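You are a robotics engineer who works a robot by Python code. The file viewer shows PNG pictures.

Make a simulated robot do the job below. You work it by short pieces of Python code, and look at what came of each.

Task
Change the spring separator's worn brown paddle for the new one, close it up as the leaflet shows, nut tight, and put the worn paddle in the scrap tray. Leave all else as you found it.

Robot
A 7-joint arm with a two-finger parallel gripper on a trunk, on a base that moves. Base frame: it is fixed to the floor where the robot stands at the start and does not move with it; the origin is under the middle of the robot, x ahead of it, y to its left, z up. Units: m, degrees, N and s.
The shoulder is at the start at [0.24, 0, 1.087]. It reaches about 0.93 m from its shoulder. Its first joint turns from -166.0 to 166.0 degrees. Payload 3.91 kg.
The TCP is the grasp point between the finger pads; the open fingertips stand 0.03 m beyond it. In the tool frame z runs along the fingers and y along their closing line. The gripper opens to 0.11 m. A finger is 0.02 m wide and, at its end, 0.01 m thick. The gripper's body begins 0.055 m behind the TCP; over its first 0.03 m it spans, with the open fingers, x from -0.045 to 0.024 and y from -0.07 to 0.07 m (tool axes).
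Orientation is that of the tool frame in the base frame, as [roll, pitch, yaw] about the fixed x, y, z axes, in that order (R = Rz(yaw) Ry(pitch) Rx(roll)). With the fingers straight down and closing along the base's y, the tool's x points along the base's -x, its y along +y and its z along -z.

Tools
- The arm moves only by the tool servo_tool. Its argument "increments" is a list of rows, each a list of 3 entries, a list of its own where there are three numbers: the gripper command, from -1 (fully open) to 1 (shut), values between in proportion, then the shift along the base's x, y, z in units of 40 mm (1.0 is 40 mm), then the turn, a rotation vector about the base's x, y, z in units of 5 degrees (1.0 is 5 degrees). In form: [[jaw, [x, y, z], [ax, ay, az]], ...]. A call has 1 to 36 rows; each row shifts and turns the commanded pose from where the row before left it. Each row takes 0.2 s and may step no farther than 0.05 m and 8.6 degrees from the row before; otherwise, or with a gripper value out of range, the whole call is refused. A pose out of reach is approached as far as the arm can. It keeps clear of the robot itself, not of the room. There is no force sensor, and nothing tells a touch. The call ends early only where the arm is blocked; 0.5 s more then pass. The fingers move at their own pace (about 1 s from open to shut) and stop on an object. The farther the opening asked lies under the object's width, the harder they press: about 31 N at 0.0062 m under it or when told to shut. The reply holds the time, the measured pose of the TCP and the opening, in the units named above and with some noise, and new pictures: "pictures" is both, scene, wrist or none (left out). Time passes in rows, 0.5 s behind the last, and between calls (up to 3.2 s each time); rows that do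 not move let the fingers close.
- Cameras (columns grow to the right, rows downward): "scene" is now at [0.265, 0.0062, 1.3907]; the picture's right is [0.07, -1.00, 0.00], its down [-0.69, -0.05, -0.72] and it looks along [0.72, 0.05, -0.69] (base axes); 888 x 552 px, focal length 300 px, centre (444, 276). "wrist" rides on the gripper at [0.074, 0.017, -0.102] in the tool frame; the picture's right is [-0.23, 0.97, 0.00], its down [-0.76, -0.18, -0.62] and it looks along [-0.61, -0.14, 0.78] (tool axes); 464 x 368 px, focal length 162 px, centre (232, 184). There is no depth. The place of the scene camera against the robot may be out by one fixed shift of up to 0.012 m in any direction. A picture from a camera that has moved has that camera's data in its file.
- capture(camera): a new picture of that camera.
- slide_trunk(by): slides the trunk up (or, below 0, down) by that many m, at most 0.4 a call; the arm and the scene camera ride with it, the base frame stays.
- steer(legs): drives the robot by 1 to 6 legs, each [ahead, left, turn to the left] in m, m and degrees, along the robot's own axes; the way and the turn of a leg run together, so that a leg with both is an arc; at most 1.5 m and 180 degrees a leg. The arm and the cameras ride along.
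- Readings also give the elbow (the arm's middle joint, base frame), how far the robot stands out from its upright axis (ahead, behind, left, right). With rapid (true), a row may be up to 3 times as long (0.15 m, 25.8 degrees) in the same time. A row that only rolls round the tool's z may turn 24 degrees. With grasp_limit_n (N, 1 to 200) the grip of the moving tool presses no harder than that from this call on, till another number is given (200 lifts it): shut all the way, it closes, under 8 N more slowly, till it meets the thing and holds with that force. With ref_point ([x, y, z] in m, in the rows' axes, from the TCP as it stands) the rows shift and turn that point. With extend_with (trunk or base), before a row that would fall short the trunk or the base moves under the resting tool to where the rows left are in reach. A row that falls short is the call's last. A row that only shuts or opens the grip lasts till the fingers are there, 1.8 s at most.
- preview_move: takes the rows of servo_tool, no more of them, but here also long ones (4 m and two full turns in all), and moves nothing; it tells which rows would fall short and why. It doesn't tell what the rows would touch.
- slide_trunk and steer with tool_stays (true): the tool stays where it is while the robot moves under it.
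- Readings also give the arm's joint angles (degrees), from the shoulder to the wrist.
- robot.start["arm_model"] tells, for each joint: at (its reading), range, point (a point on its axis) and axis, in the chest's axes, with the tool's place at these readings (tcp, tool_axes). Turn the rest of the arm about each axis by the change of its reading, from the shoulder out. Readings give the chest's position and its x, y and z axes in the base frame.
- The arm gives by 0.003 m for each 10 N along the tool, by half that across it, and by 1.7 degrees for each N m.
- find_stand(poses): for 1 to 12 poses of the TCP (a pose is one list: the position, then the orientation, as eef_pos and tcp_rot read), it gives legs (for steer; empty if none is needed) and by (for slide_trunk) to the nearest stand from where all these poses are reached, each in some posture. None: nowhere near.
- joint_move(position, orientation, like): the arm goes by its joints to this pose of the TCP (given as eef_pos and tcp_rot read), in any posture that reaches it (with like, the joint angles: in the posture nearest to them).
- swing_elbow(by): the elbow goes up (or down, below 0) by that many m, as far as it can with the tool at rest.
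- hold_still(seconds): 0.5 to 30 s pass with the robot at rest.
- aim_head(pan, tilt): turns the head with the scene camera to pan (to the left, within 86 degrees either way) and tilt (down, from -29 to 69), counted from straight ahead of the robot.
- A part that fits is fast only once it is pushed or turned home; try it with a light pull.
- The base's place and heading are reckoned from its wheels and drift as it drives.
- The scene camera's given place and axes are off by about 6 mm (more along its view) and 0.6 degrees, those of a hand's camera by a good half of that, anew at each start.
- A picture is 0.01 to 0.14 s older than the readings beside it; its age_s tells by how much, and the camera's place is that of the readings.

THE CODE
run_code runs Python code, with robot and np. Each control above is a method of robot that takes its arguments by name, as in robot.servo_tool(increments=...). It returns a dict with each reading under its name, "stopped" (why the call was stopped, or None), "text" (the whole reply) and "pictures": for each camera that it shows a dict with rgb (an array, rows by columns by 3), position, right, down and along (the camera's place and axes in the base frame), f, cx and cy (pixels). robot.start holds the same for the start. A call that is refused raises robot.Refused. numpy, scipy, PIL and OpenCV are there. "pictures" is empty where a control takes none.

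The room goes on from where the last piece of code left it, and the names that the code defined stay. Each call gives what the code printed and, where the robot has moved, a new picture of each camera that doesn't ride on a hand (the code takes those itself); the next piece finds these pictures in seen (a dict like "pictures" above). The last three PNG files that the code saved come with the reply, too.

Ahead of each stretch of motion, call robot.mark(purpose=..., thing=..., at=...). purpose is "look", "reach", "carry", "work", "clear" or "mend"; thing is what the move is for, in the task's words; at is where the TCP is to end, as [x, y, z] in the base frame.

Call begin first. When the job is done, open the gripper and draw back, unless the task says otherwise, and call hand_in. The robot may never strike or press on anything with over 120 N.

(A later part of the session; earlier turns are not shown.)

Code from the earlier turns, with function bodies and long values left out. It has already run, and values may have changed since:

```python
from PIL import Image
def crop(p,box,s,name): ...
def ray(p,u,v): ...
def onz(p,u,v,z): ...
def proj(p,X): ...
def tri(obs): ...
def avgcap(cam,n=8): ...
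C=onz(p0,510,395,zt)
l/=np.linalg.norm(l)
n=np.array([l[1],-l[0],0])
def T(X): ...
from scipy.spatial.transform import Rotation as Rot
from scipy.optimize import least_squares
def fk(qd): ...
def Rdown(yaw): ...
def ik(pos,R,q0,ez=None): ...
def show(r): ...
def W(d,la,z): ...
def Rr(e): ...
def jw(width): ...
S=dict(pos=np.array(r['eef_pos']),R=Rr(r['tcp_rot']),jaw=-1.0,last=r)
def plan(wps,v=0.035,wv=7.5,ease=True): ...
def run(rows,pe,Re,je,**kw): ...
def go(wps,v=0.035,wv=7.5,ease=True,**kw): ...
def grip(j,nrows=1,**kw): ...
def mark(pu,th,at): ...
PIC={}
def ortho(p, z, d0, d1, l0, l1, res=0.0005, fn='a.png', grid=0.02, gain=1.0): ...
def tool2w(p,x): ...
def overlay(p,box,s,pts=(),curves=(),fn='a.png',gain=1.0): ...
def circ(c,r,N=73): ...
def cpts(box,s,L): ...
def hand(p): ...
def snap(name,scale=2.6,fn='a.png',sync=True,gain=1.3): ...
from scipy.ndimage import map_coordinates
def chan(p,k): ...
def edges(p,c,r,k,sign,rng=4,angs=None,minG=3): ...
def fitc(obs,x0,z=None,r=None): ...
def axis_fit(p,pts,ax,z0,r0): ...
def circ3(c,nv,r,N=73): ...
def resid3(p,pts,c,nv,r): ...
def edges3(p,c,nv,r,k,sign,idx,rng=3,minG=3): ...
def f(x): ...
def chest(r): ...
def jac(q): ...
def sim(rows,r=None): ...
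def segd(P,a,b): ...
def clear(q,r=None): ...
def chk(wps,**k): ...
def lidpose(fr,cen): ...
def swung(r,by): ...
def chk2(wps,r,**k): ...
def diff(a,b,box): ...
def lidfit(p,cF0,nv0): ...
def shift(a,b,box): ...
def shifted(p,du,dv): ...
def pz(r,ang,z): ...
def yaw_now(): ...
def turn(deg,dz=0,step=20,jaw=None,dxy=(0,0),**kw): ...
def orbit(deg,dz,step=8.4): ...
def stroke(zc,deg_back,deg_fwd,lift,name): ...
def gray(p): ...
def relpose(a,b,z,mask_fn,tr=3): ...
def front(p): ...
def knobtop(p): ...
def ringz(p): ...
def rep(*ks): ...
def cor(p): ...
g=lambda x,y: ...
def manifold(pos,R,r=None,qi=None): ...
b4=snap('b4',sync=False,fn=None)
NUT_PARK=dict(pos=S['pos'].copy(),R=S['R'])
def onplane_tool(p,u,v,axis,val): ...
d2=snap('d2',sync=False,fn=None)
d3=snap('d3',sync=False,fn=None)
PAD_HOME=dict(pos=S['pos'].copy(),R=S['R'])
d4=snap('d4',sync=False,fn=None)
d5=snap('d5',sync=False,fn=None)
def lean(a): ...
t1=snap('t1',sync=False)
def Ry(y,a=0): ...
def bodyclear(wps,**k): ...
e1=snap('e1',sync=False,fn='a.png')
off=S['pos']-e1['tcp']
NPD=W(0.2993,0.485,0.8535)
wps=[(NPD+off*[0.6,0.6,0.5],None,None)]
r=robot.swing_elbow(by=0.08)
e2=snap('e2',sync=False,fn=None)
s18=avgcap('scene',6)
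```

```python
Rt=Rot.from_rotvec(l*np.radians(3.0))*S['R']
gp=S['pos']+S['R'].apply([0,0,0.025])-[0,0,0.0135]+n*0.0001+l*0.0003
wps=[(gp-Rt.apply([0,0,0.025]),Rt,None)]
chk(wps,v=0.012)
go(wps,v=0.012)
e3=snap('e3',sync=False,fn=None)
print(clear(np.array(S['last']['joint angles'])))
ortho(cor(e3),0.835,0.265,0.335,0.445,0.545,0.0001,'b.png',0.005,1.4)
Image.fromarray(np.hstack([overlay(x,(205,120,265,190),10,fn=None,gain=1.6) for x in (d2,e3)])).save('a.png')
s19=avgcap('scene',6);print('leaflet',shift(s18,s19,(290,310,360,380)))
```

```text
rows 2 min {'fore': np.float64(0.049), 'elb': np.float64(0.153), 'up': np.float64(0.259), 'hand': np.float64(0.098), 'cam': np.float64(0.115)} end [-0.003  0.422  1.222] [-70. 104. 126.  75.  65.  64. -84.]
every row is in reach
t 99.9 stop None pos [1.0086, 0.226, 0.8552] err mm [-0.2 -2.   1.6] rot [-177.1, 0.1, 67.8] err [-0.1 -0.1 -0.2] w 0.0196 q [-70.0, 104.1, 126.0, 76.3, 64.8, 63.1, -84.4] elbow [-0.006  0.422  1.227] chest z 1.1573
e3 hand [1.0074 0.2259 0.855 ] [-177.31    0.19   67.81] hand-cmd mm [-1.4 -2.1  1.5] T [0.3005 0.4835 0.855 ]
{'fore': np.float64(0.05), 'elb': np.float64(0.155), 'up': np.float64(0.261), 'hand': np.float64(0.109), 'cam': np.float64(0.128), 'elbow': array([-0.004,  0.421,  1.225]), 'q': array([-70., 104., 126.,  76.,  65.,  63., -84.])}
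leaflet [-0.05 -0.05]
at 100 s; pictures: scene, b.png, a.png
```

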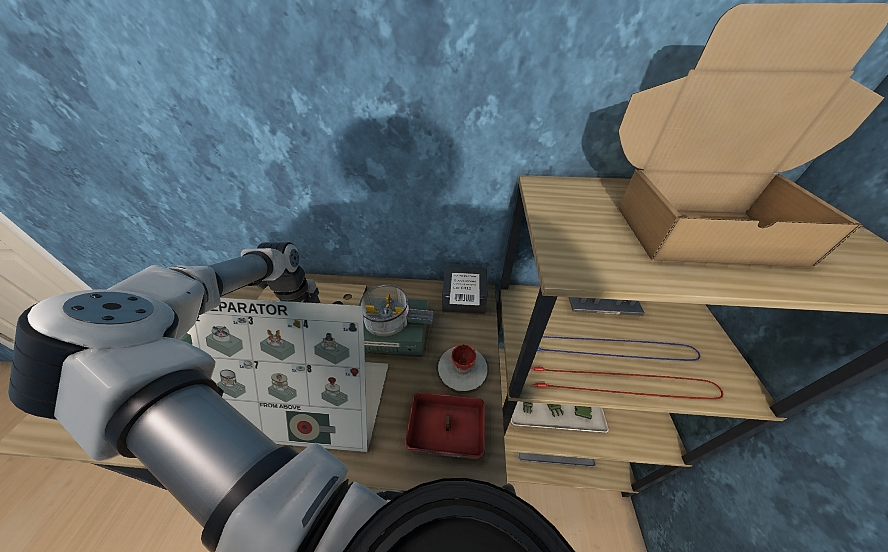

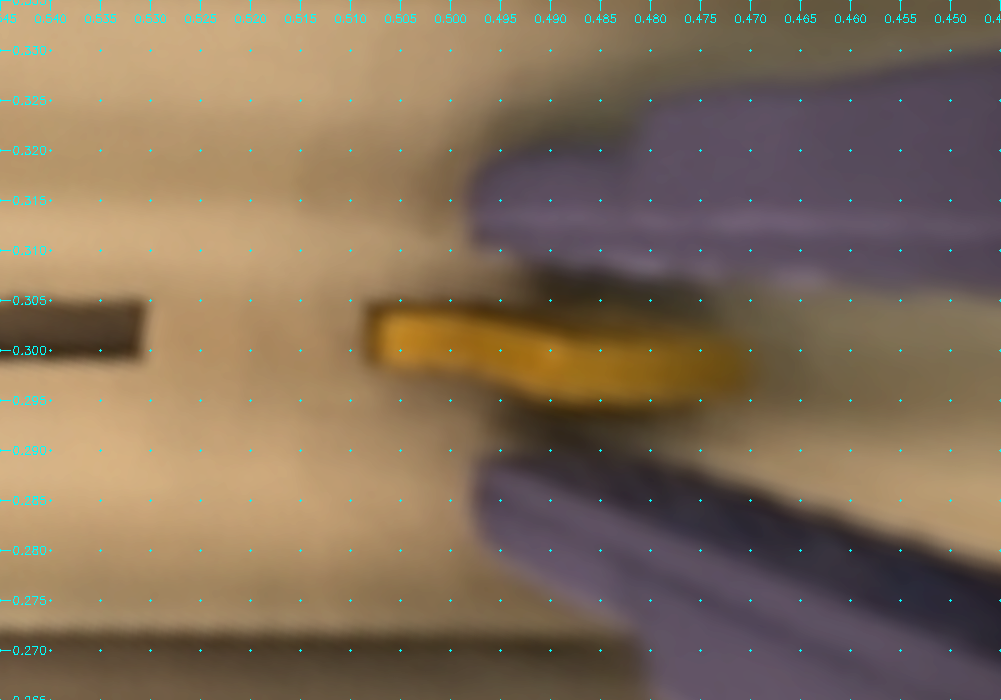

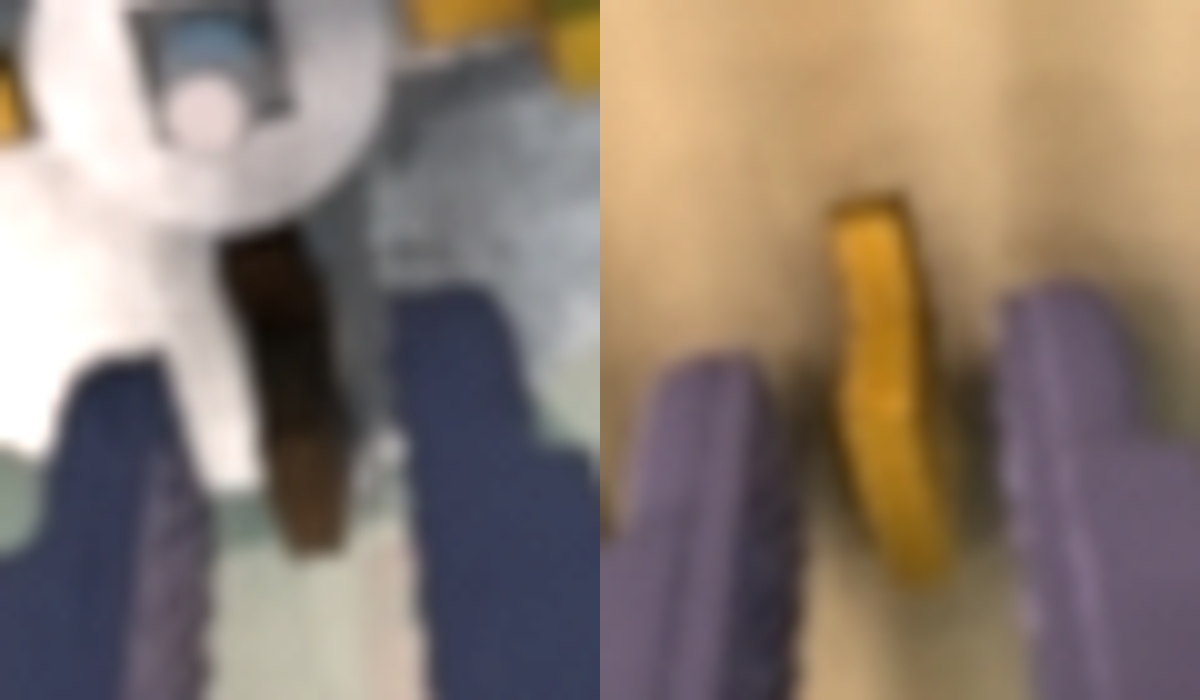

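```python
grip(1)
e4=snap('e4',sync=False,fn=None)
mark('carry','new paddle',PAD_HOME['pos'])
zb=S['R'].apply([0,0,-1])
go([(S['pos']+[0,0,0.014]+n*0.0004,None,None),(S['pos']+[0,0,0.05]+n*0.003,None,None)],v=0.012)
e5=snap('e5',sync=False,fn=None)
Image.fromarray(np.hstack([overlay(x,(212,125,257,190),10,fn=None,gain=1.5) for x in (d5,e4,e5)])).save('a.png')
print(clear(np.array(S['last']['joint angles'])))
```

```text
t 100.7 stop None pos [1.0086, 0.226, 0.8547] err mm [-0.2 -2.   1.1] rot [-177.1, 0.1, 67.8] err [-0.1 -0.1 -0.2] w 0.0049 q [-69.9, 104.0, 126.0, 76.2, 64.9, 63.0, -84.4] elbow [-0.006  0.422  1.227] chest z 1.1573
e4 hand [1.0073 0.2259 0.8546] [-177.33    0.16   67.82] hand-cmd mm [-1.5 -2.1  1.1] T [0.3005 0.4835 0.8546]
t 102.4 stop None pos [1.0108, 0.2267, 0.9039] err mm [-0.8 -0.2  0.3] rot [-177.1, 0.2, 67.8] err [-0.2 -0.  -0.2] w 0.0049 q [-72.2, 106.7, 120.3, 77.2, 65.0, 68.8, -84.6] elbow [-0.017  0.425  1.241] chest z 1.1542
e5 hand [1.0119 0.225  0.9045] [-177.18    0.23   67.82] hand-cmd mm [ 0.4 -1.9  0.9] T [0.3051 0.4844 0.9045]
{'fore': np.float64(0.084), 'elb': np.float64(0.181), 'up': np.float64(0.281), 'hand': np.float64(0.109), 'cam': np.float64(0.12), 'elbow': array([-0.016,  0.423,  1.241]), 'q': array([-72., 107., 120.,  77.,  65.,  69., -85.])}
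at 102 s; pictures: scene, a.png
```

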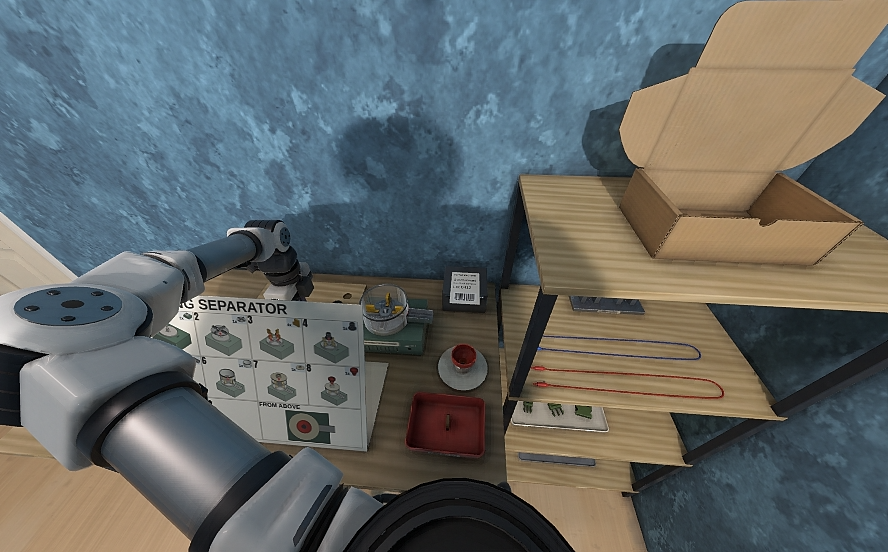

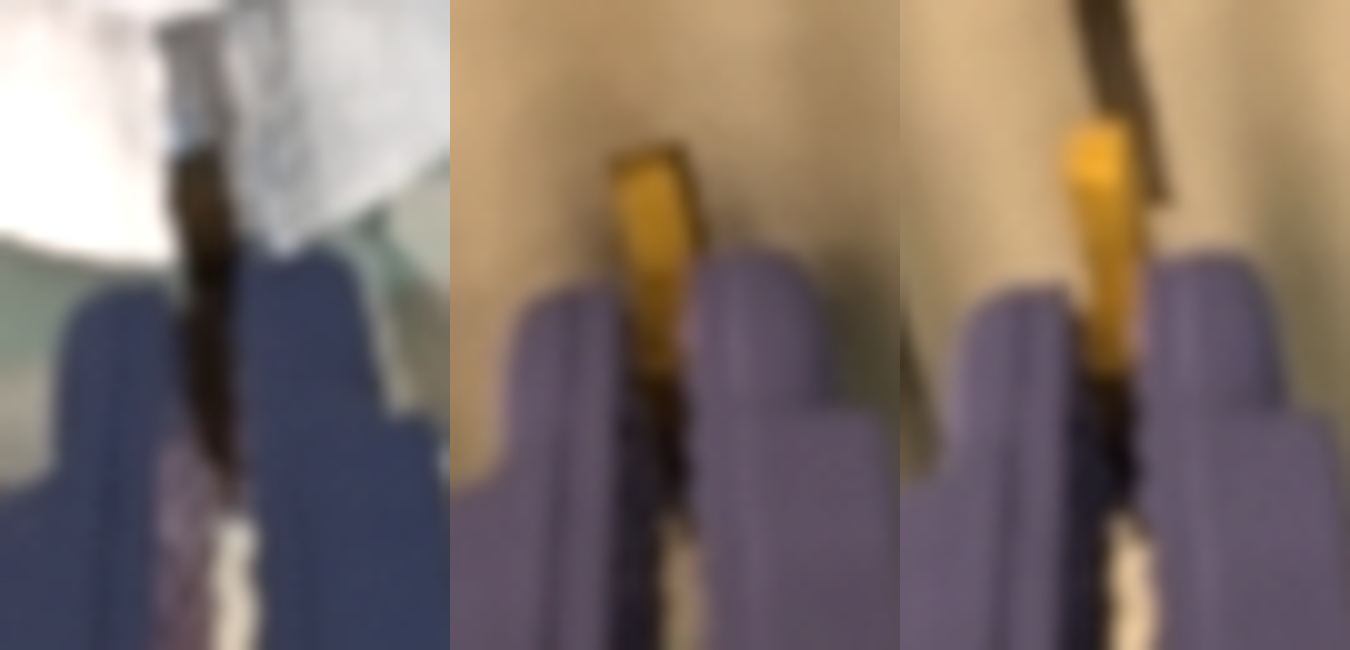

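```python
H0=PAD_HOME['pos']-n*0.0013
def hz(z): return np.array([H0[0],H0[1],z])
wps=[(W(0.322,0.465,0.96),Ry(60,1),None),(W(0.328,0.395,0.992),Ry(25),None),(W(0.305,0.305,0.99),Ry(-15),None),(hz(0.97),PAD_HOME['R'],None),(hz(0.936),None,None)]
chk(wps,v=0.03);print(bodyclear(wps,v=0.03))
go(wps,v=0.03)
g1=snap('g1',sync=False,fn=None)
Image.fromarray(np.hstack([overlay(x,(200,95,270,185),9,fn=None,gain=1.3) for x in (d4,g1)])).save('a.png')
ortho(cor(g1),0.879,0.275,0.365,0.245,0.335,0.0001,'b.png',0.005,1.3);
```

```text
rows 16 min {'fore': np.float64(0.084), 'elb': np.float64(0.181), 'up': np.float64(0.281), 'hand': np.float64(0.093), 'cam': np.float64(0.12)} end [-0.019  0.417  1.264] [-73. 109. 107. 107.  75.  69. -28.]
every row is in reach
0.037
t 105.9 stop None pos [0.9297, 0.047, 0.9361] err mm [-0.4 -1.7  0.1] rot [180.0, 0.0, -21.4] err [ 0.  -0.   0.2] w 0.0049 q [-73.7, 107.1, 105.4, 107.2, 77.4, 70.8, -29.2] elbow [-0.025  0.422  1.249] chest z 1.1547
g1 hand [0.9284 0.0474 0.9367] [179.9   -0.07 -21.43] hand-cmd mm [-1.8 -1.3  0.7] T [0.2937 0.2884 0.9367]
at 106 s; pictures: scene, a.png, b.png
```

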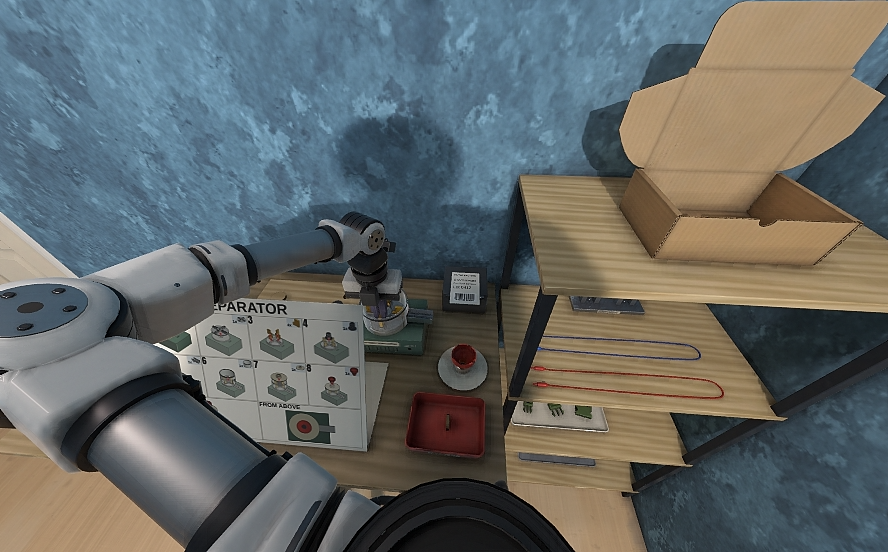

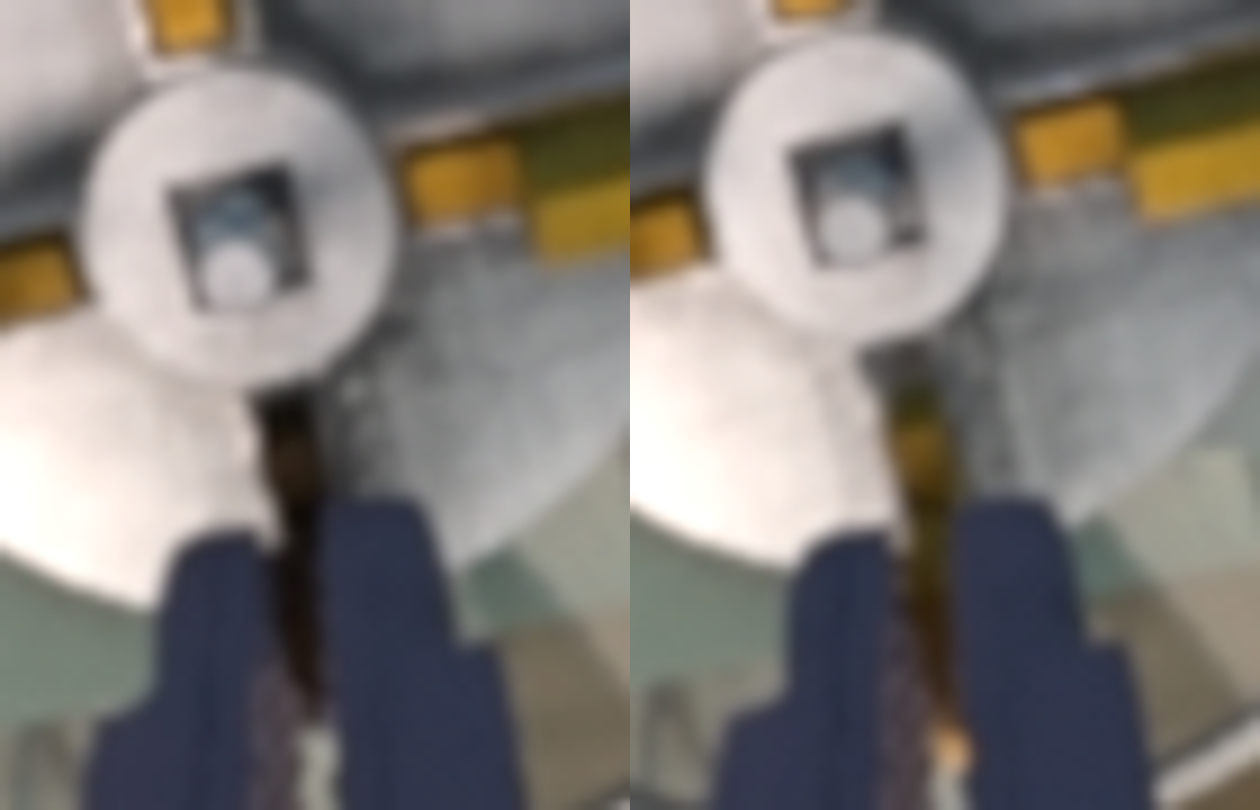

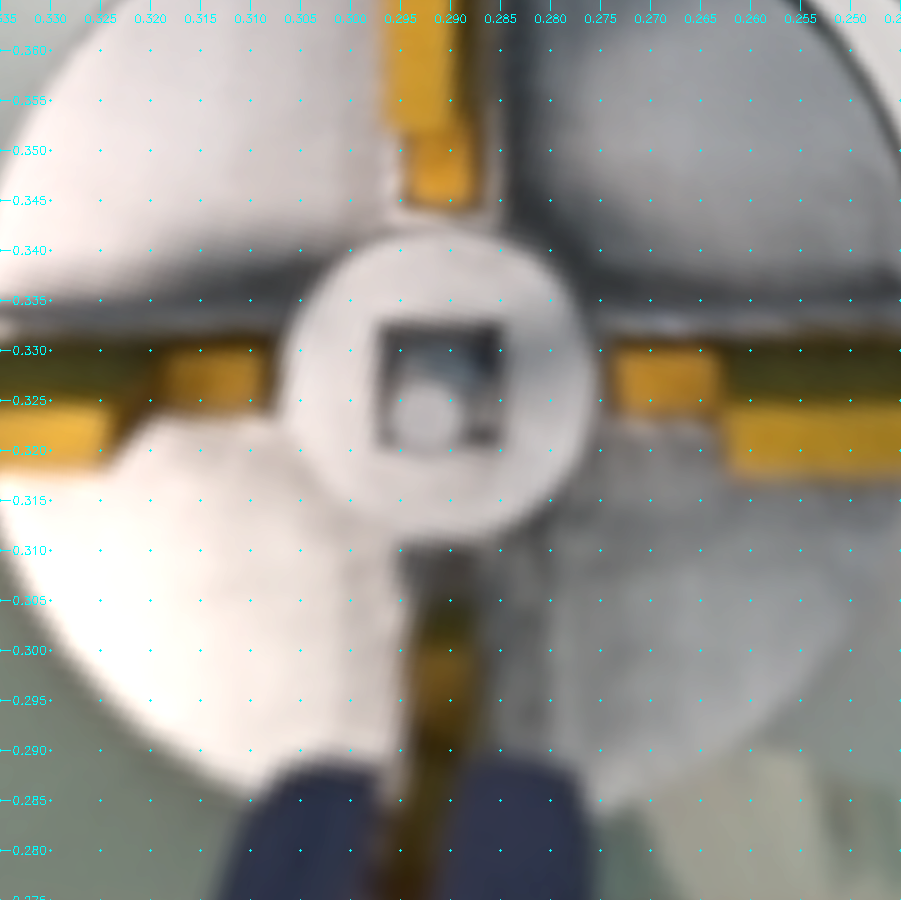

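```python
def Wm(d,la,z): return C[None,:]*[1,1,0]+d[:,None]*n+la[:,None]*l+np.c_[0*d,0*d,0*d+z]
def rotor_pts():
    gd,gl=np.mgrid[-0.02:0.03:0.0004,-0.055:0.055:0.0004];gd=gd.ravel();gl=gl.ravel()
    hub=(np.hypot(gd,gl)<0.0185)&(gd>-0.0135)&~((abs(gd)<0.0045)&(abs(gl)<0.0045))
    feet=((abs(gl)>0.0185)&(abs(gl)<0.023)&(abs(gd)<0.005))|((gd>0.0185)&(gd<0.023)&(abs(gl)<0.005))
    top=((abs(gl)>0.03)&(abs(gl)<0.049)&(gd<0.0)&(gd>-0.006))
    return np.r_[Wm(0.3285+gd[hub|feet],0.2903+gl[hub|feet],0.883),Wm(0.3285+gd[top],0.2903+gl[top],0.902)]
RP=rotor_pts()
def pr(p,X,d=0):
    rr=X-p['position']-d;zz=rr@p['along'];return np.c_[p['cx']+p['f']*(rr@p['right'])/zz,p['cy']+p['f']*(rr@p['down'])/zz]
def samp(p,u): return np.stack([map_coordinates(p['rgb'][...,k].astype(float),[u[:,1]-.5,u[:,0]-.5],order=1) for k in range(3)],1)
def align(a,b,X):
    va=samp(a,pr(a,X))
    def f(x): return (samp(b,pr(b,X,x[:3]/1000))*x[3]+x[4]-va).ravel()
    s=least_squares(f,[0,0,0,1,0],loss='soft_l1',f_scale=6,x_scale=[1,1,1,.05,5]);return s.x[:3]/1000
def footworld(p,xt): return tool2w(p,xt)
ref=cor(d3)
XW=np.array([0.0155,-0.0002,0.0431])
print('worn seated',T(tool2w(d3,XW)))
for k in ('d1','d2','d4','d5','g1'):
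    b=cor(PIC[k]);d=align(ref,b,RP);print(k,'corr',(T(C+d)*[1,1,0]*1000)[:2].round(2),(d[2]*1000).round(2),'hand',T(b['tcp']+d),'same point',T(tool2w(b,XW)+d),'cmd',T(b['cmd']))
# the foot's lower front edge in the pictures, to a fraction of a pixel
def footedge(p,ch,sg):
    out=[]
    for y in (-0.001,0,0.001):
        ts=np.arange(0.036,0.056,0.0001);u=pr(cor(p),np.array([tool2w(p,[0.0155,y-0.0003,t]) for t in ts]))
        v=map_coordinates(chan(p,ch),[u[:,1]-.5,u[:,0]-.5],order=3);gq=np.gradient(v)*sg;out.append(ts[np.argmax(gq)])
    return np.round(out,4)
print('worn',footedge(d5,'g',1),footedge(t1,'red',1),'new',footedge(e5,'yel',-1),footedge(g1,'yel',-1))
def across(p,z,ch,sg):
    ys=np.arange(-0.007,0.007,0.0001);u=pr(cor(p),np.array([tool2w(p,[0.0155,y,z]) for y in ys]));v=map_coordinates(chan(p,ch),[u[:,1]-.5,u[:,0]-.5],order=3)*sg;gq=np.gradient(v)
    return (ys[np.argmax(gq)]*1000).round(2),(ys[np.argmin(gq)]*1000).round(2)
print('y worn',across(t1,0.039,'g',-1),across(d5,0.039,'g',-1),'y new',across(e5,0.043,'yel',1),across(g1,0.038,'yel',1))
```

```text
worn seated [0.3114 0.2895 0.8748]
d1 corr [-1.03  1.04] -0.45 hand [0.2984 0.2897 0.9547] same point [0.3137 0.29   0.9115] cmd [0.2978 0.2896 0.955 ]
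d2 corr [-0.02 -0.03] 0.14 hand [0.2961 0.2894 0.9181] same point [0.3114 0.2895 0.875 ] cmd [0.2962 0.2903 0.918 ]
d4 corr [-0.81  1.57] -0.53 hand [0.2952 0.29   0.9269] same point [0.3105 0.2901 0.8837] cmd [0.2962 0.2903 0.927 ]
d5 corr [0.25 0.67] -0.11 hand [0.2953 0.2897 0.9568] same point [0.3106 0.2898 0.9136] cmd [0.2962 0.2903 0.957 ]
g1 corr [-0.5   0.35] -1.55 hand [0.2932 0.2888 0.9351] same point [0.3088 0.289  0.8921] cmd [0.2949 0.2903 0.936 ]
worn [0.0424 0.0428 0.0427] [0.0432 0.0407 0.0425] new [0.0477 0.0472 0.0481] [0.0386 0.0381 0.0394]
y worn (np.float64(-3.1), np.float64(2.4)) (np.float64(-3.0), np.float64(2.2)) y new (np.float64(-3.1), np.float64(2.4)) (np.float64(-2.6), np.float64(2.7))
at 106 s; pictures: none, as the robot has not moved
```

```python
XN=np.array([0.0165,-0.0003,0.0453])
def state(k):
    b=cor(PIC[k]);d=align(ref,b,RP);X=T(tool2w(b,XN)+d);X0=T(tool2w(ref,XW))
    print(k,'foot error mm (radial in, left, up)',((X-X0)*1000).round(2),'hand',T(b['tcp']+d),'cmd',T(b['cmd']));return X-X0
er=state('g1')
mark('work','new paddle',hz(0.92))
go([(S['pos']-n*er[0]-l*er[1]-[0,0,0.006],None,None)],v=0.004)
g2=snap('g2',sync=False,fn=None);er=state('g2')
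Image.fromarray(np.hstack([overlay(x,(212,115,257,175),10,fn=None,gain=1.4) for x in (d3,d4,g2)])).save('a.png')
```

```text
g1 foot error mm (radial in, left, up) [-1.64 -0.38 15.04] hand [0.2932 0.2888 0.9351] cmd [0.2949 0.2903 0.936 ]
t 106.9 stop None pos [0.9312, 0.0477, 0.93] err mm [-0.6 -0.7  0. ] rot [-179.9, -0.1, -21.4] err [ 0.1 -0.1  0.2] w 0.0049 q [-73.3, 106.6, 106.0, 106.7, 78.0, 70.4, -29.1] elbow [-0.023  0.423  1.25 ] chest z 1.1547
g2 hand [0.9301 0.0471 0.9301] [179.97  -0.04 -21.35] hand-cmd mm [-1.7 -1.3  0.1] T [0.2955 0.2888 0.9301]
g2 foot error mm (radial in, left, up) [0.46 1.2  9.23] hand [0.2953 0.2903 0.9293] cmd [0.2965 0.2906 0.93  ]
at 107 s; pictures: scene, a.png
```

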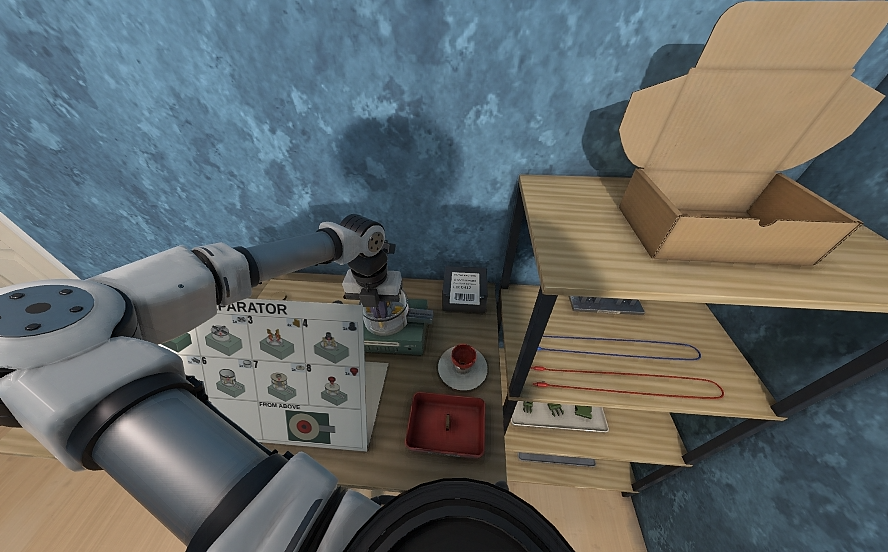

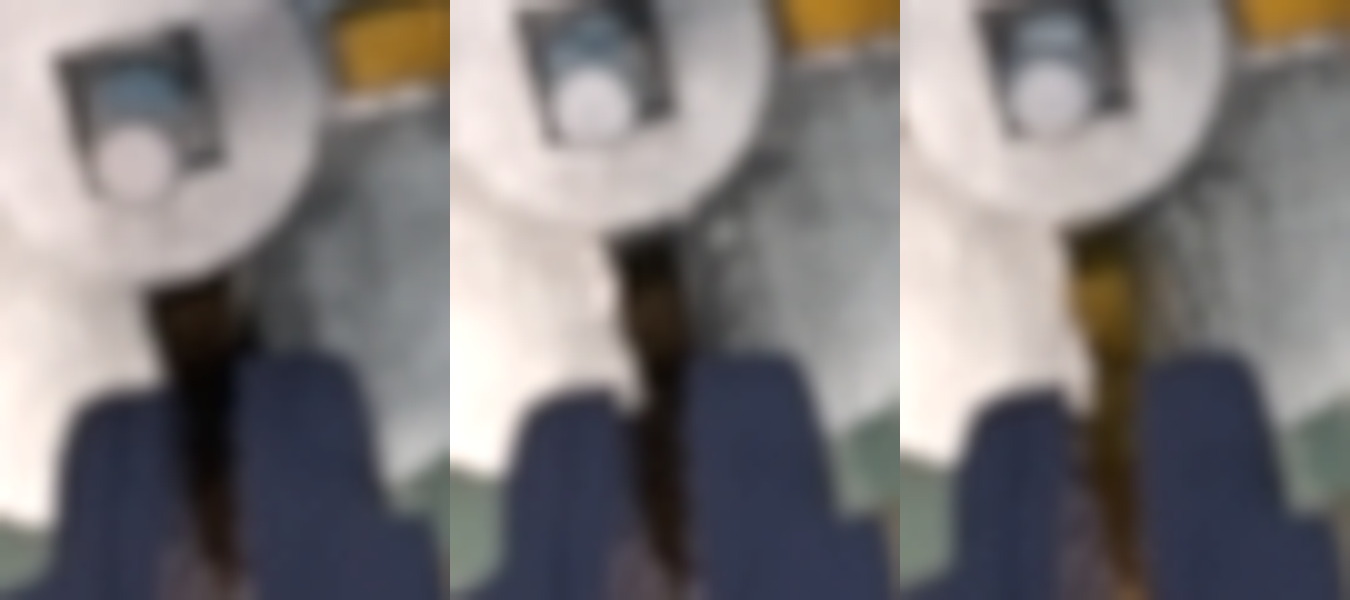

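```python
def aligned(k):
    b=cor(PIC[k]);d=align(ref,b,RP);q=dict(b);q['position']=b['position']+d;q['tcp']=b['tcp']+d;return q
def prof(p,dep,z,ch='g'):
    las=np.arange(0.280,0.300,0.0001);u=pr(p,Wm(las*0+dep,las,z));v=map_coordinates(chan(p,ch),[u[:,1]-.5,u[:,0]-.5],order=3);gq=np.gradient(v)
    return las[np.argmin(gq)].round(4),las[np.argmax(gq)].round(4)
A5,A1,A2,A3,Ad2=aligned('d5'),aligned('g1'),aligned('g2'),ref,aligned('d2')
print('slot d5',[prof(A5,d_,0.881) for d_ in (0.310,0.307,0.303)])
print('slot g1',[prof(A1,d_,0.881) for d_ in (0.310,0.308)])
print('worn seated',[prof(Ad2,d_,0.883) for d_ in (0.309,0.306)],prof(Ad2,0.295,0.902))
print('back foot',prof(A2,0.349,0.883,'yel'),'square',prof(A2,0.3325,0.883))
print('new',T(tool2w(A2,[0.012,-0.0003,0.038])),prof(A2,0.308,0.891,'yel'))
ims=[ortho(x,0.882,0.29,0.345,0.27,0.31,0.0001,None,0.005,1.4) for x in (Ad2,A5,A2)];Image.fromarray(np.hstack(ims)).save('a.png')
```

```text
slot d5 [(np.float64(0.28), np.float64(0.2945)), (np.float64(0.2877), np.float64(0.2943)), (np.float64(0.2878), np.float64(0.2949))]
slot g1 [(np.float64(0.2874), np.float64(0.2952)), (np.float64(0.2841), np.float64(0.2951))]
worn seated [(np.float64(0.2806), np.float64(0.2947)), (np.float64(0.2853), np.float64(0.2947))] (np.float64(0.2858), np.float64(0.2811))
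back foot (np.float64(0.2937), np.float64(0.2877)) square (np.float64(0.2847), np.float64(0.2969))
new [0.3074 0.2907 0.8913] (np.float64(0.2934), np.float64(0.2885))
at 107 s; pictures: a.png
```

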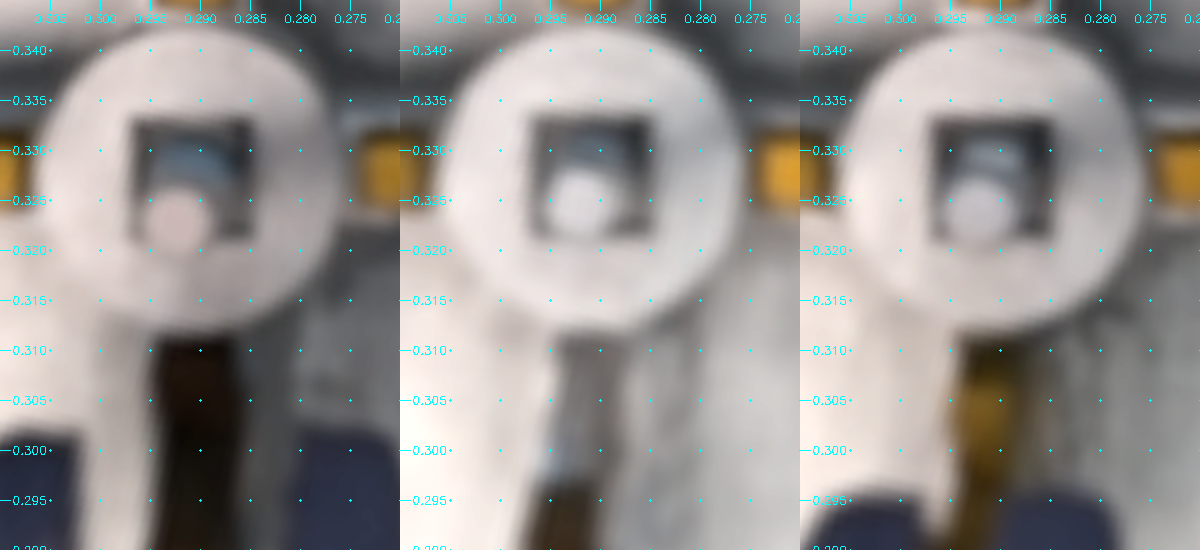

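```python
go([(S['pos']-n*0.0004-l*0.0001-[0,0,0.006],None,None)],v=0.003)
g3=snap('g3',sync=False,fn=None);er=state('g3')
Image.fromarray(np.hstack([overlay(x,(212,115,257,175),10,fn=None,gain=1.4) for x in (d3,g2,g3)])).save('a.png')
```

```text
t 107.8 stop None pos [0.9309, 0.0468, 0.9244] err mm [-0.5 -1.7  0.4] rot [179.9, -0.2, -21.5] err [-0.2 -0.1  0.1] w 0.0049 q [-73.1, 106.2, 106.5, 106.7, 78.5, 69.9, -29.4] elbow [-0.017  0.426  1.247] chest z 1.1546
g3 hand [0.9299 0.0468 0.9253] [179.98  -0.1  -21.38] hand-cmd mm [-1.5 -1.7  1.3] T [0.2954 0.2884 0.9253]
g3 foot error mm (radial in, left, up) [0.74 0.43 4.35] hand [0.2956 0.2895 0.9244] cmd [0.2961 0.2905 0.924 ]
at 108 s; pictures: scene, a.png
```

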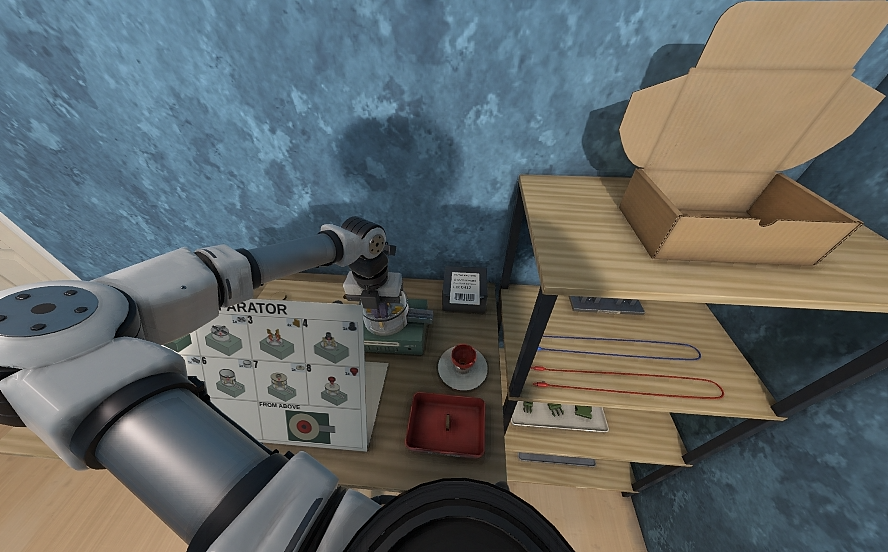

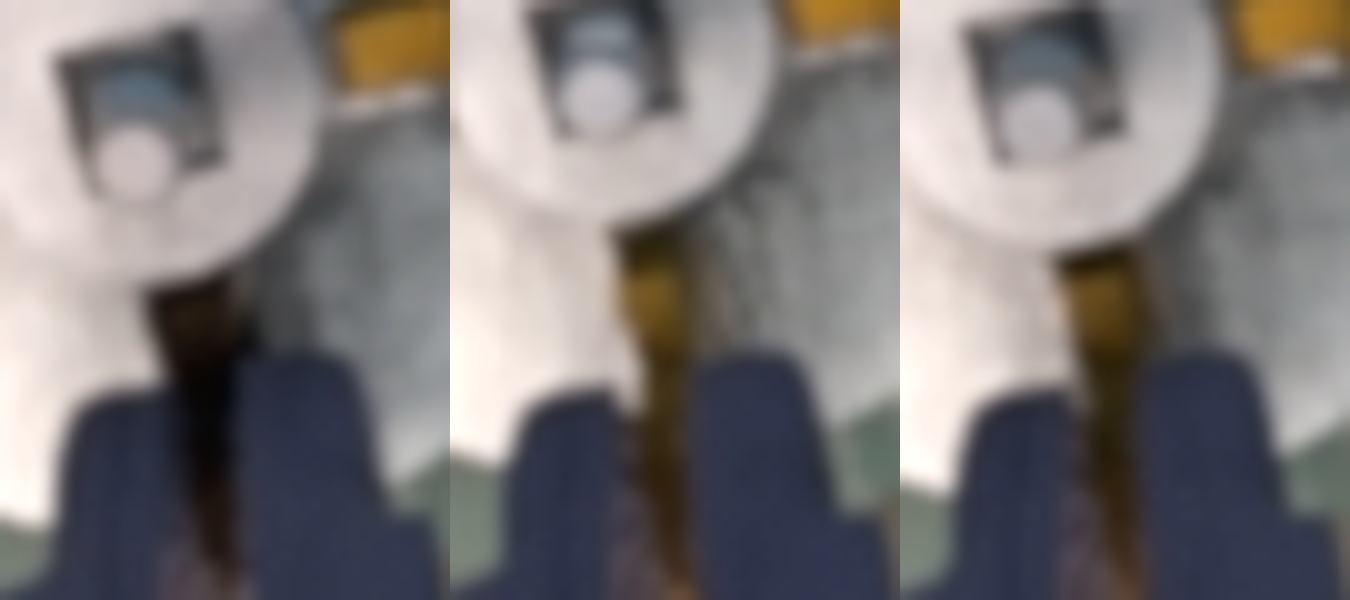

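```python
go([(S['pos']-n*0.0003-[0,0,0.0045],None,None)],v=0.003)
g4=snap('g4',sync=False,fn=None);er=state('g4')
Image.fromarray(np.hstack([overlay(x,(212,115,257,175),10,fn=None,gain=1.4) for x in (d3,g3,g4)])).save('a.png')
```

```text
t 108.5 stop None pos [0.9313, 0.0481, 0.9227] err mm [ 0.2 -0.5  3.2] rot [179.9, -0.1, -21.5] err [-0.1 -0.1  0.1] w 0.0049 q [-73.1, 106.0, 106.7, 106.6, 78.7, 69.8, -29.4] elbow [-0.019  0.424  1.242] chest z 1.1543
g4 hand [0.9315 0.0469 0.9224] [179.99  -0.09 -21.38] hand-cmd mm [ 0.4 -1.7  2.9] T [0.2968 0.2891 0.9224]
g4 foot error mm (radial in, left, up) [0.76 0.93 1.84] hand [0.2956 0.29   0.9219] cmd [0.2958 0.2905 0.9195]
at 109 s; pictures: scene, a.png
```

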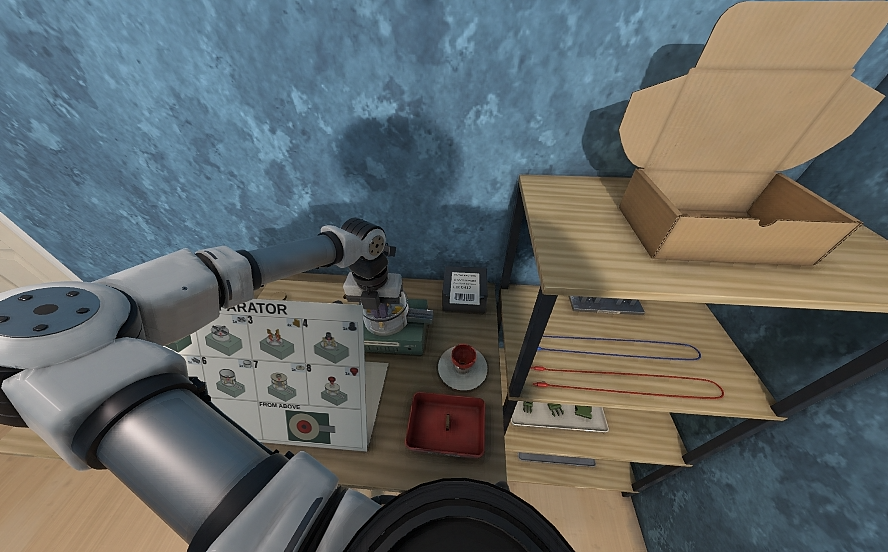

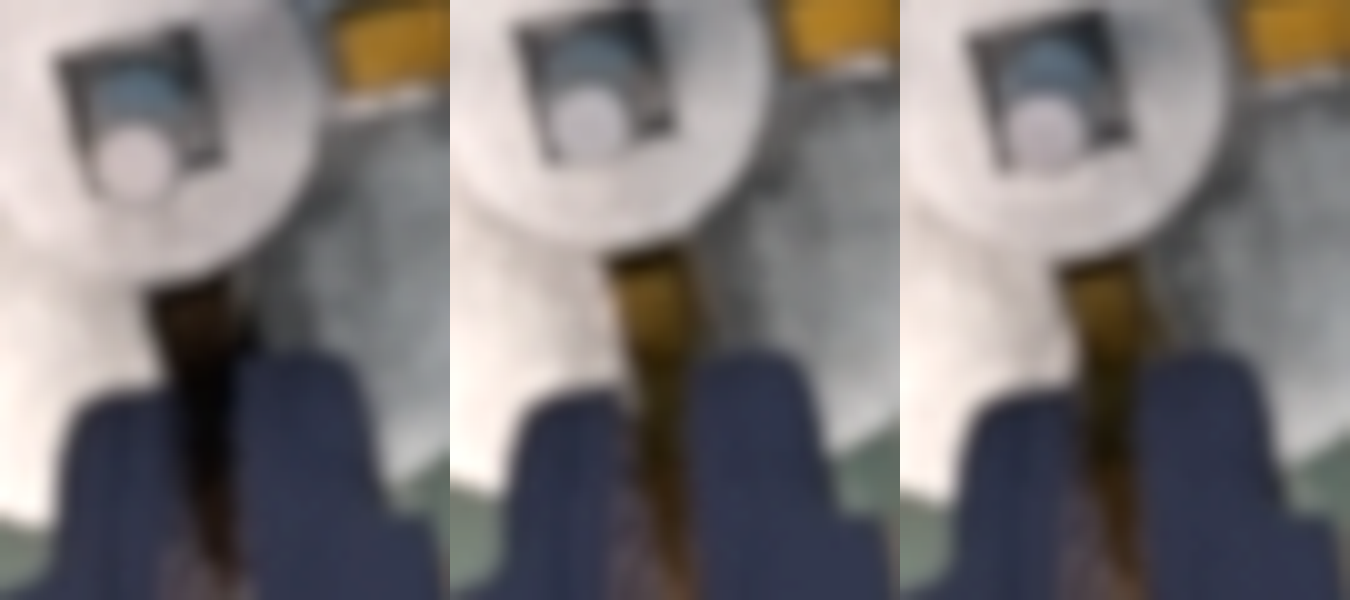

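```python
go([(S['pos']-[0,0,0.003],None,None)],v=0.003)
g5=snap('g5',sync=False,fn=None);er=state('g5')
```

```text
t 109.1 stop None pos [0.9312, 0.048, 0.9225] err mm [ 0.1 -0.6  6. ] rot [-180.0, -0.3, -21.5] err [-0.1 -0.3  0.1] w 0.0049 q [-73.1, 106.0, 106.8, 106.6, 78.9, 69.6, -29.5] elbow [-0.019  0.424  1.242] chest z 1.1544
g5 hand [0.9309 0.0486 0.9225] [-179.92   -0.28  -21.31] hand-cmd mm [-0.2 -0.   6. ] T [0.2957 0.2905 0.9225]
g5 foot error mm (radial in, left, up) [0.88 0.87 1.66] hand [0.2956 0.2899 0.9217] cmd [0.2958 0.2905 0.9165]
at 109 s; pictures: scene
```

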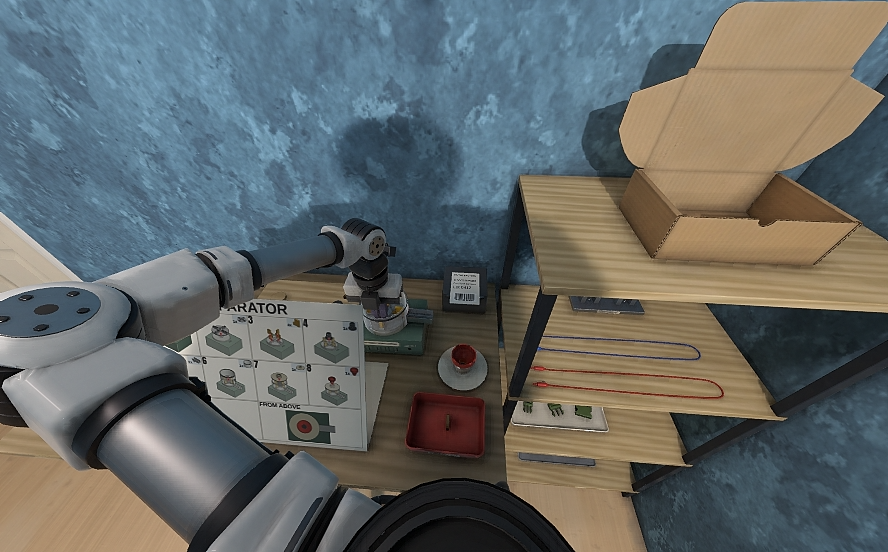

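```python
mark('clear','new paddle',hz(0.96))
go([(S['pos']+[0,0,0.005],None,None)],v=0.006)
grip(jw(0.018),2)
g6=snap('g6',sync=False,fn=None);A6=aligned('g6')
go([(S['pos']+[0,0,0.036],None,None)],v=0.02)
g7=snap('g7',sync=False,fn=None);A7=aligned('g7')
Image.fromarray(np.hstack([ortho(x,0.902,0.272,0.384,0.235,0.345,0.00016,None,0.01,1.3) for x in (A6,A7)])).save('a.png')
Image.fromarray(np.hstack([ortho(x,0.883,0.285,0.355,0.27,0.31,0.0001,None,0.005,1.4) for x in (Ad2,A6,aligned('d1'),A7)])).save('b.png')
```

```text
t 109.5 stop None pos [0.9314, 0.048, 0.9227] err mm [ 0.3 -0.6  1.2] rot [-180.0, 0.0, -21.3] err [ 0.  -0.   0.3] w 0.0049 q [-73.0, 106.0, 106.7, 106.5, 78.6, 69.9, -29.3] elbow [-0.018  0.424  1.246] chest z 1.1541
t 110.5 stop None pos [0.9318, 0.0476, 0.9226] err mm [ 0.7 -1.   1.1] rot [-180.0, 0.1, -21.3] err [0.  0.1 0.3] w 0.0179 q [-72.9, 105.9, 106.8, 106.4, 78.6, 69.9, -29.3] elbow [-0.02   0.424  1.243] chest z 1.1541
g6 hand [0.9306 0.0471 0.9215] [179.87   0.03 -21.33] hand-cmd mm [-0.5 -1.6 -0. ] T [0.2959 0.2889 0.9215]
t 111.5 stop None pos [0.9312, 0.0478, 0.9576] err mm [ 0.1 -0.8  0.1] rot [-180.0, 0.1, -21.3] err [0.  0.1 0.3] w 0.0179 q [-74.1, 108.8, 103.3, 106.7, 75.1, 72.5, -28.2] elbow [-0.027  0.42   1.261] chest z 1.1541
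g7 hand [0.9308 0.0474 0.9592] [-180.      0.15  -21.22] hand-cmd mm [-0.3 -1.2  1.7] T [0.296  0.2893 0.9592]
at 112 s; pictures: scene, a.png, b.png
```

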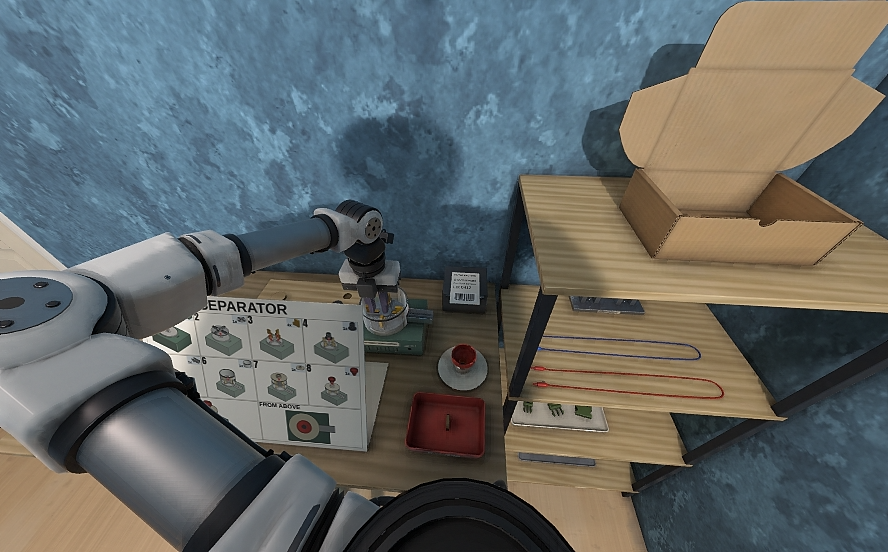

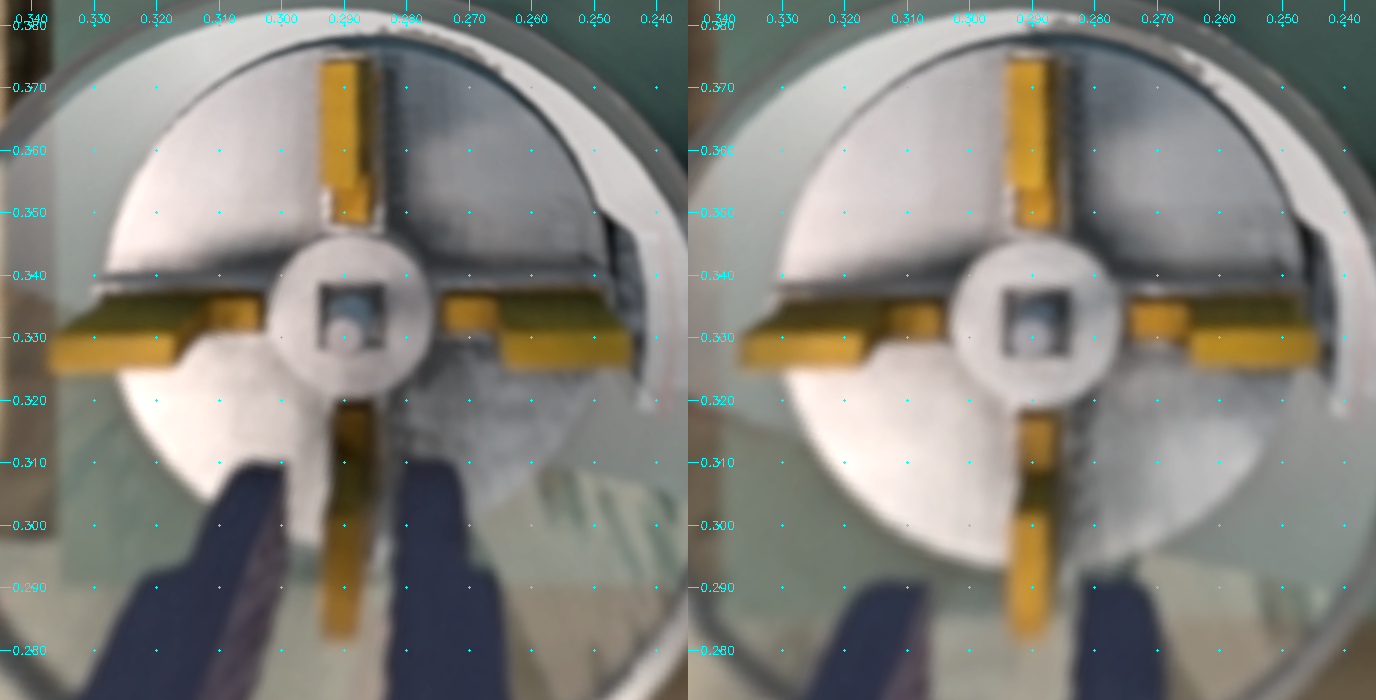

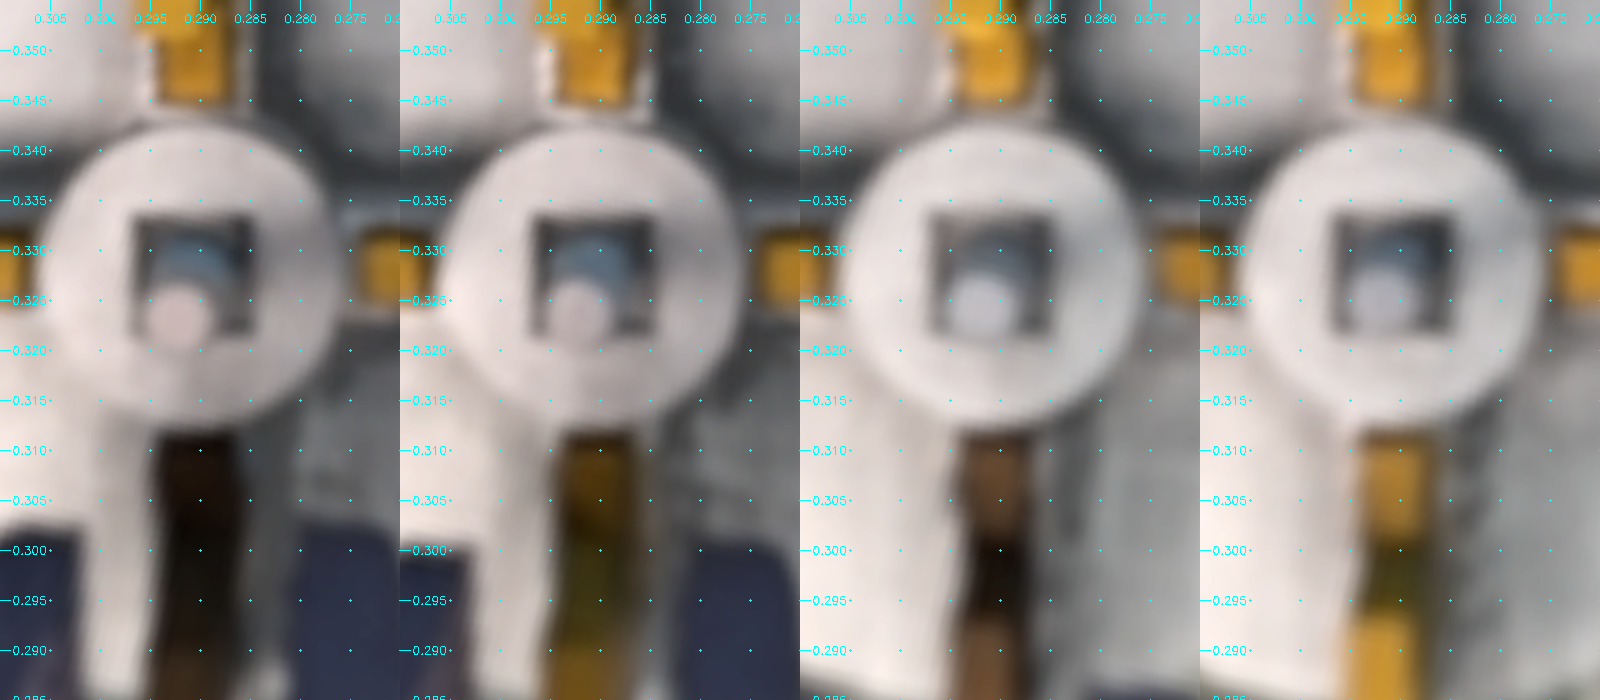

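```python
NG=NUT_PARK['pos']+[0,0,0.0018]
wps=[(W(0.315,0.325,0.978),Ry(5),jw(0.046)),(W(0.36,0.415,0.965),Ry(58),None),(NG+[0,0,0.05],NUT_PARK['R'],None),(NG,None,None)]
chk(wps,v=0.03);print(bodyclear(wps,v=0.03))
mark('reach','nut',NG)
go(wps,v=0.03)
h1=snap('h1',sync=False,fn=None)
Image.fromarray(np.hstack([overlay(x,(195,110,275,190),8,fn=None,gain=1.6) for x in (b4,h1)])).save('a.png')
def nutfit(p):
    c=cor(p);a0=np.degrees(np.arctan2(*p['R'].apply([1,0.22,0])[[1,0]]))
    c0=tool2w(p,[0,0,0.052])
    e=edges(c,c0,0.0232,'g',1,angs=a0+np.arange(-85,70,5),rng=4)
    x,r_=fitc([(c,e)],[*c0,0.0232],r=0.0232);x2,_=fitc([(c,e)],[*c0,0.0232],z=0.8143)
    return p['R'].inv().apply(x[:3]-p['tcp']).round(4),p['R'].inv().apply(x2[:3]-p['tcp']).round(4),x2[3].round(4)
for k in ('b2','b3','b4','h1'):print(k,nutfit(PIC[k]))
print(clear(np.array(S['last']['joint angles'])))
```

```text
rows 16 min {'fore': np.float64(0.072), 'elb': np.float64(0.117), 'up': np.float64(0.216), 'hand': np.float64(0.092), 'cam': np.float64(0.143)} end [0.036 0.405 1.201] [-63. 100. 119.  71.  69.  67. -97.]
every row is in reach
0.043
t 115.2 stop None pos [1.0571, 0.1548, 0.8658] err mm [ 0.7 -1.3  0.2] rot [-179.9, 0.3, 75.0] err [-0.3  0.2 -0. ] w 0.0459 q [-62.9, 100.0, 119.2, 70.2, 68.9, 66.9, -96.8] elbow [0.039 0.405 1.202] chest z 1.1542
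h1 hand [1.0566 0.1547 0.8667] [-179.87    0.32   74.98] hand-cmd mm [ 0.2 -1.4  1.1] T [0.3727 0.4358 0.8667]
b2 (array([-0.0001, -0.0011,  0.0563]), array([ 0.0017, -0.0007,  0.0526]), np.float64(0.0227))
b3 (array([-0.0003, -0.0012,  0.0571]), array([ 0.002 , -0.0007,  0.0522]), np.float64(0.0225))
b4 (array([-0.0004, -0.0012,  0.056 ]), array([ 0.0025, -0.0006,  0.05  ]), np.float64(0.0223))
h1 (array([ 0.0003, -0.002 ,  0.0563]), array([ 0.0022, -0.0016,  0.0523]), np.float64(0.0226))
{'fore': np.float64(0.071), 'elb': np.float64(0.115), 'up': np.float64(0.214), 'hand': np.float64(0.17), 'cam': np.float64(0.18), 'elbow': array([0.037, 0.404, 1.2  ]), 'q': array([-63., 100., 119.,  70.,  69.,  67., -97.])}
at 115 s; pictures: scene, a.png
```

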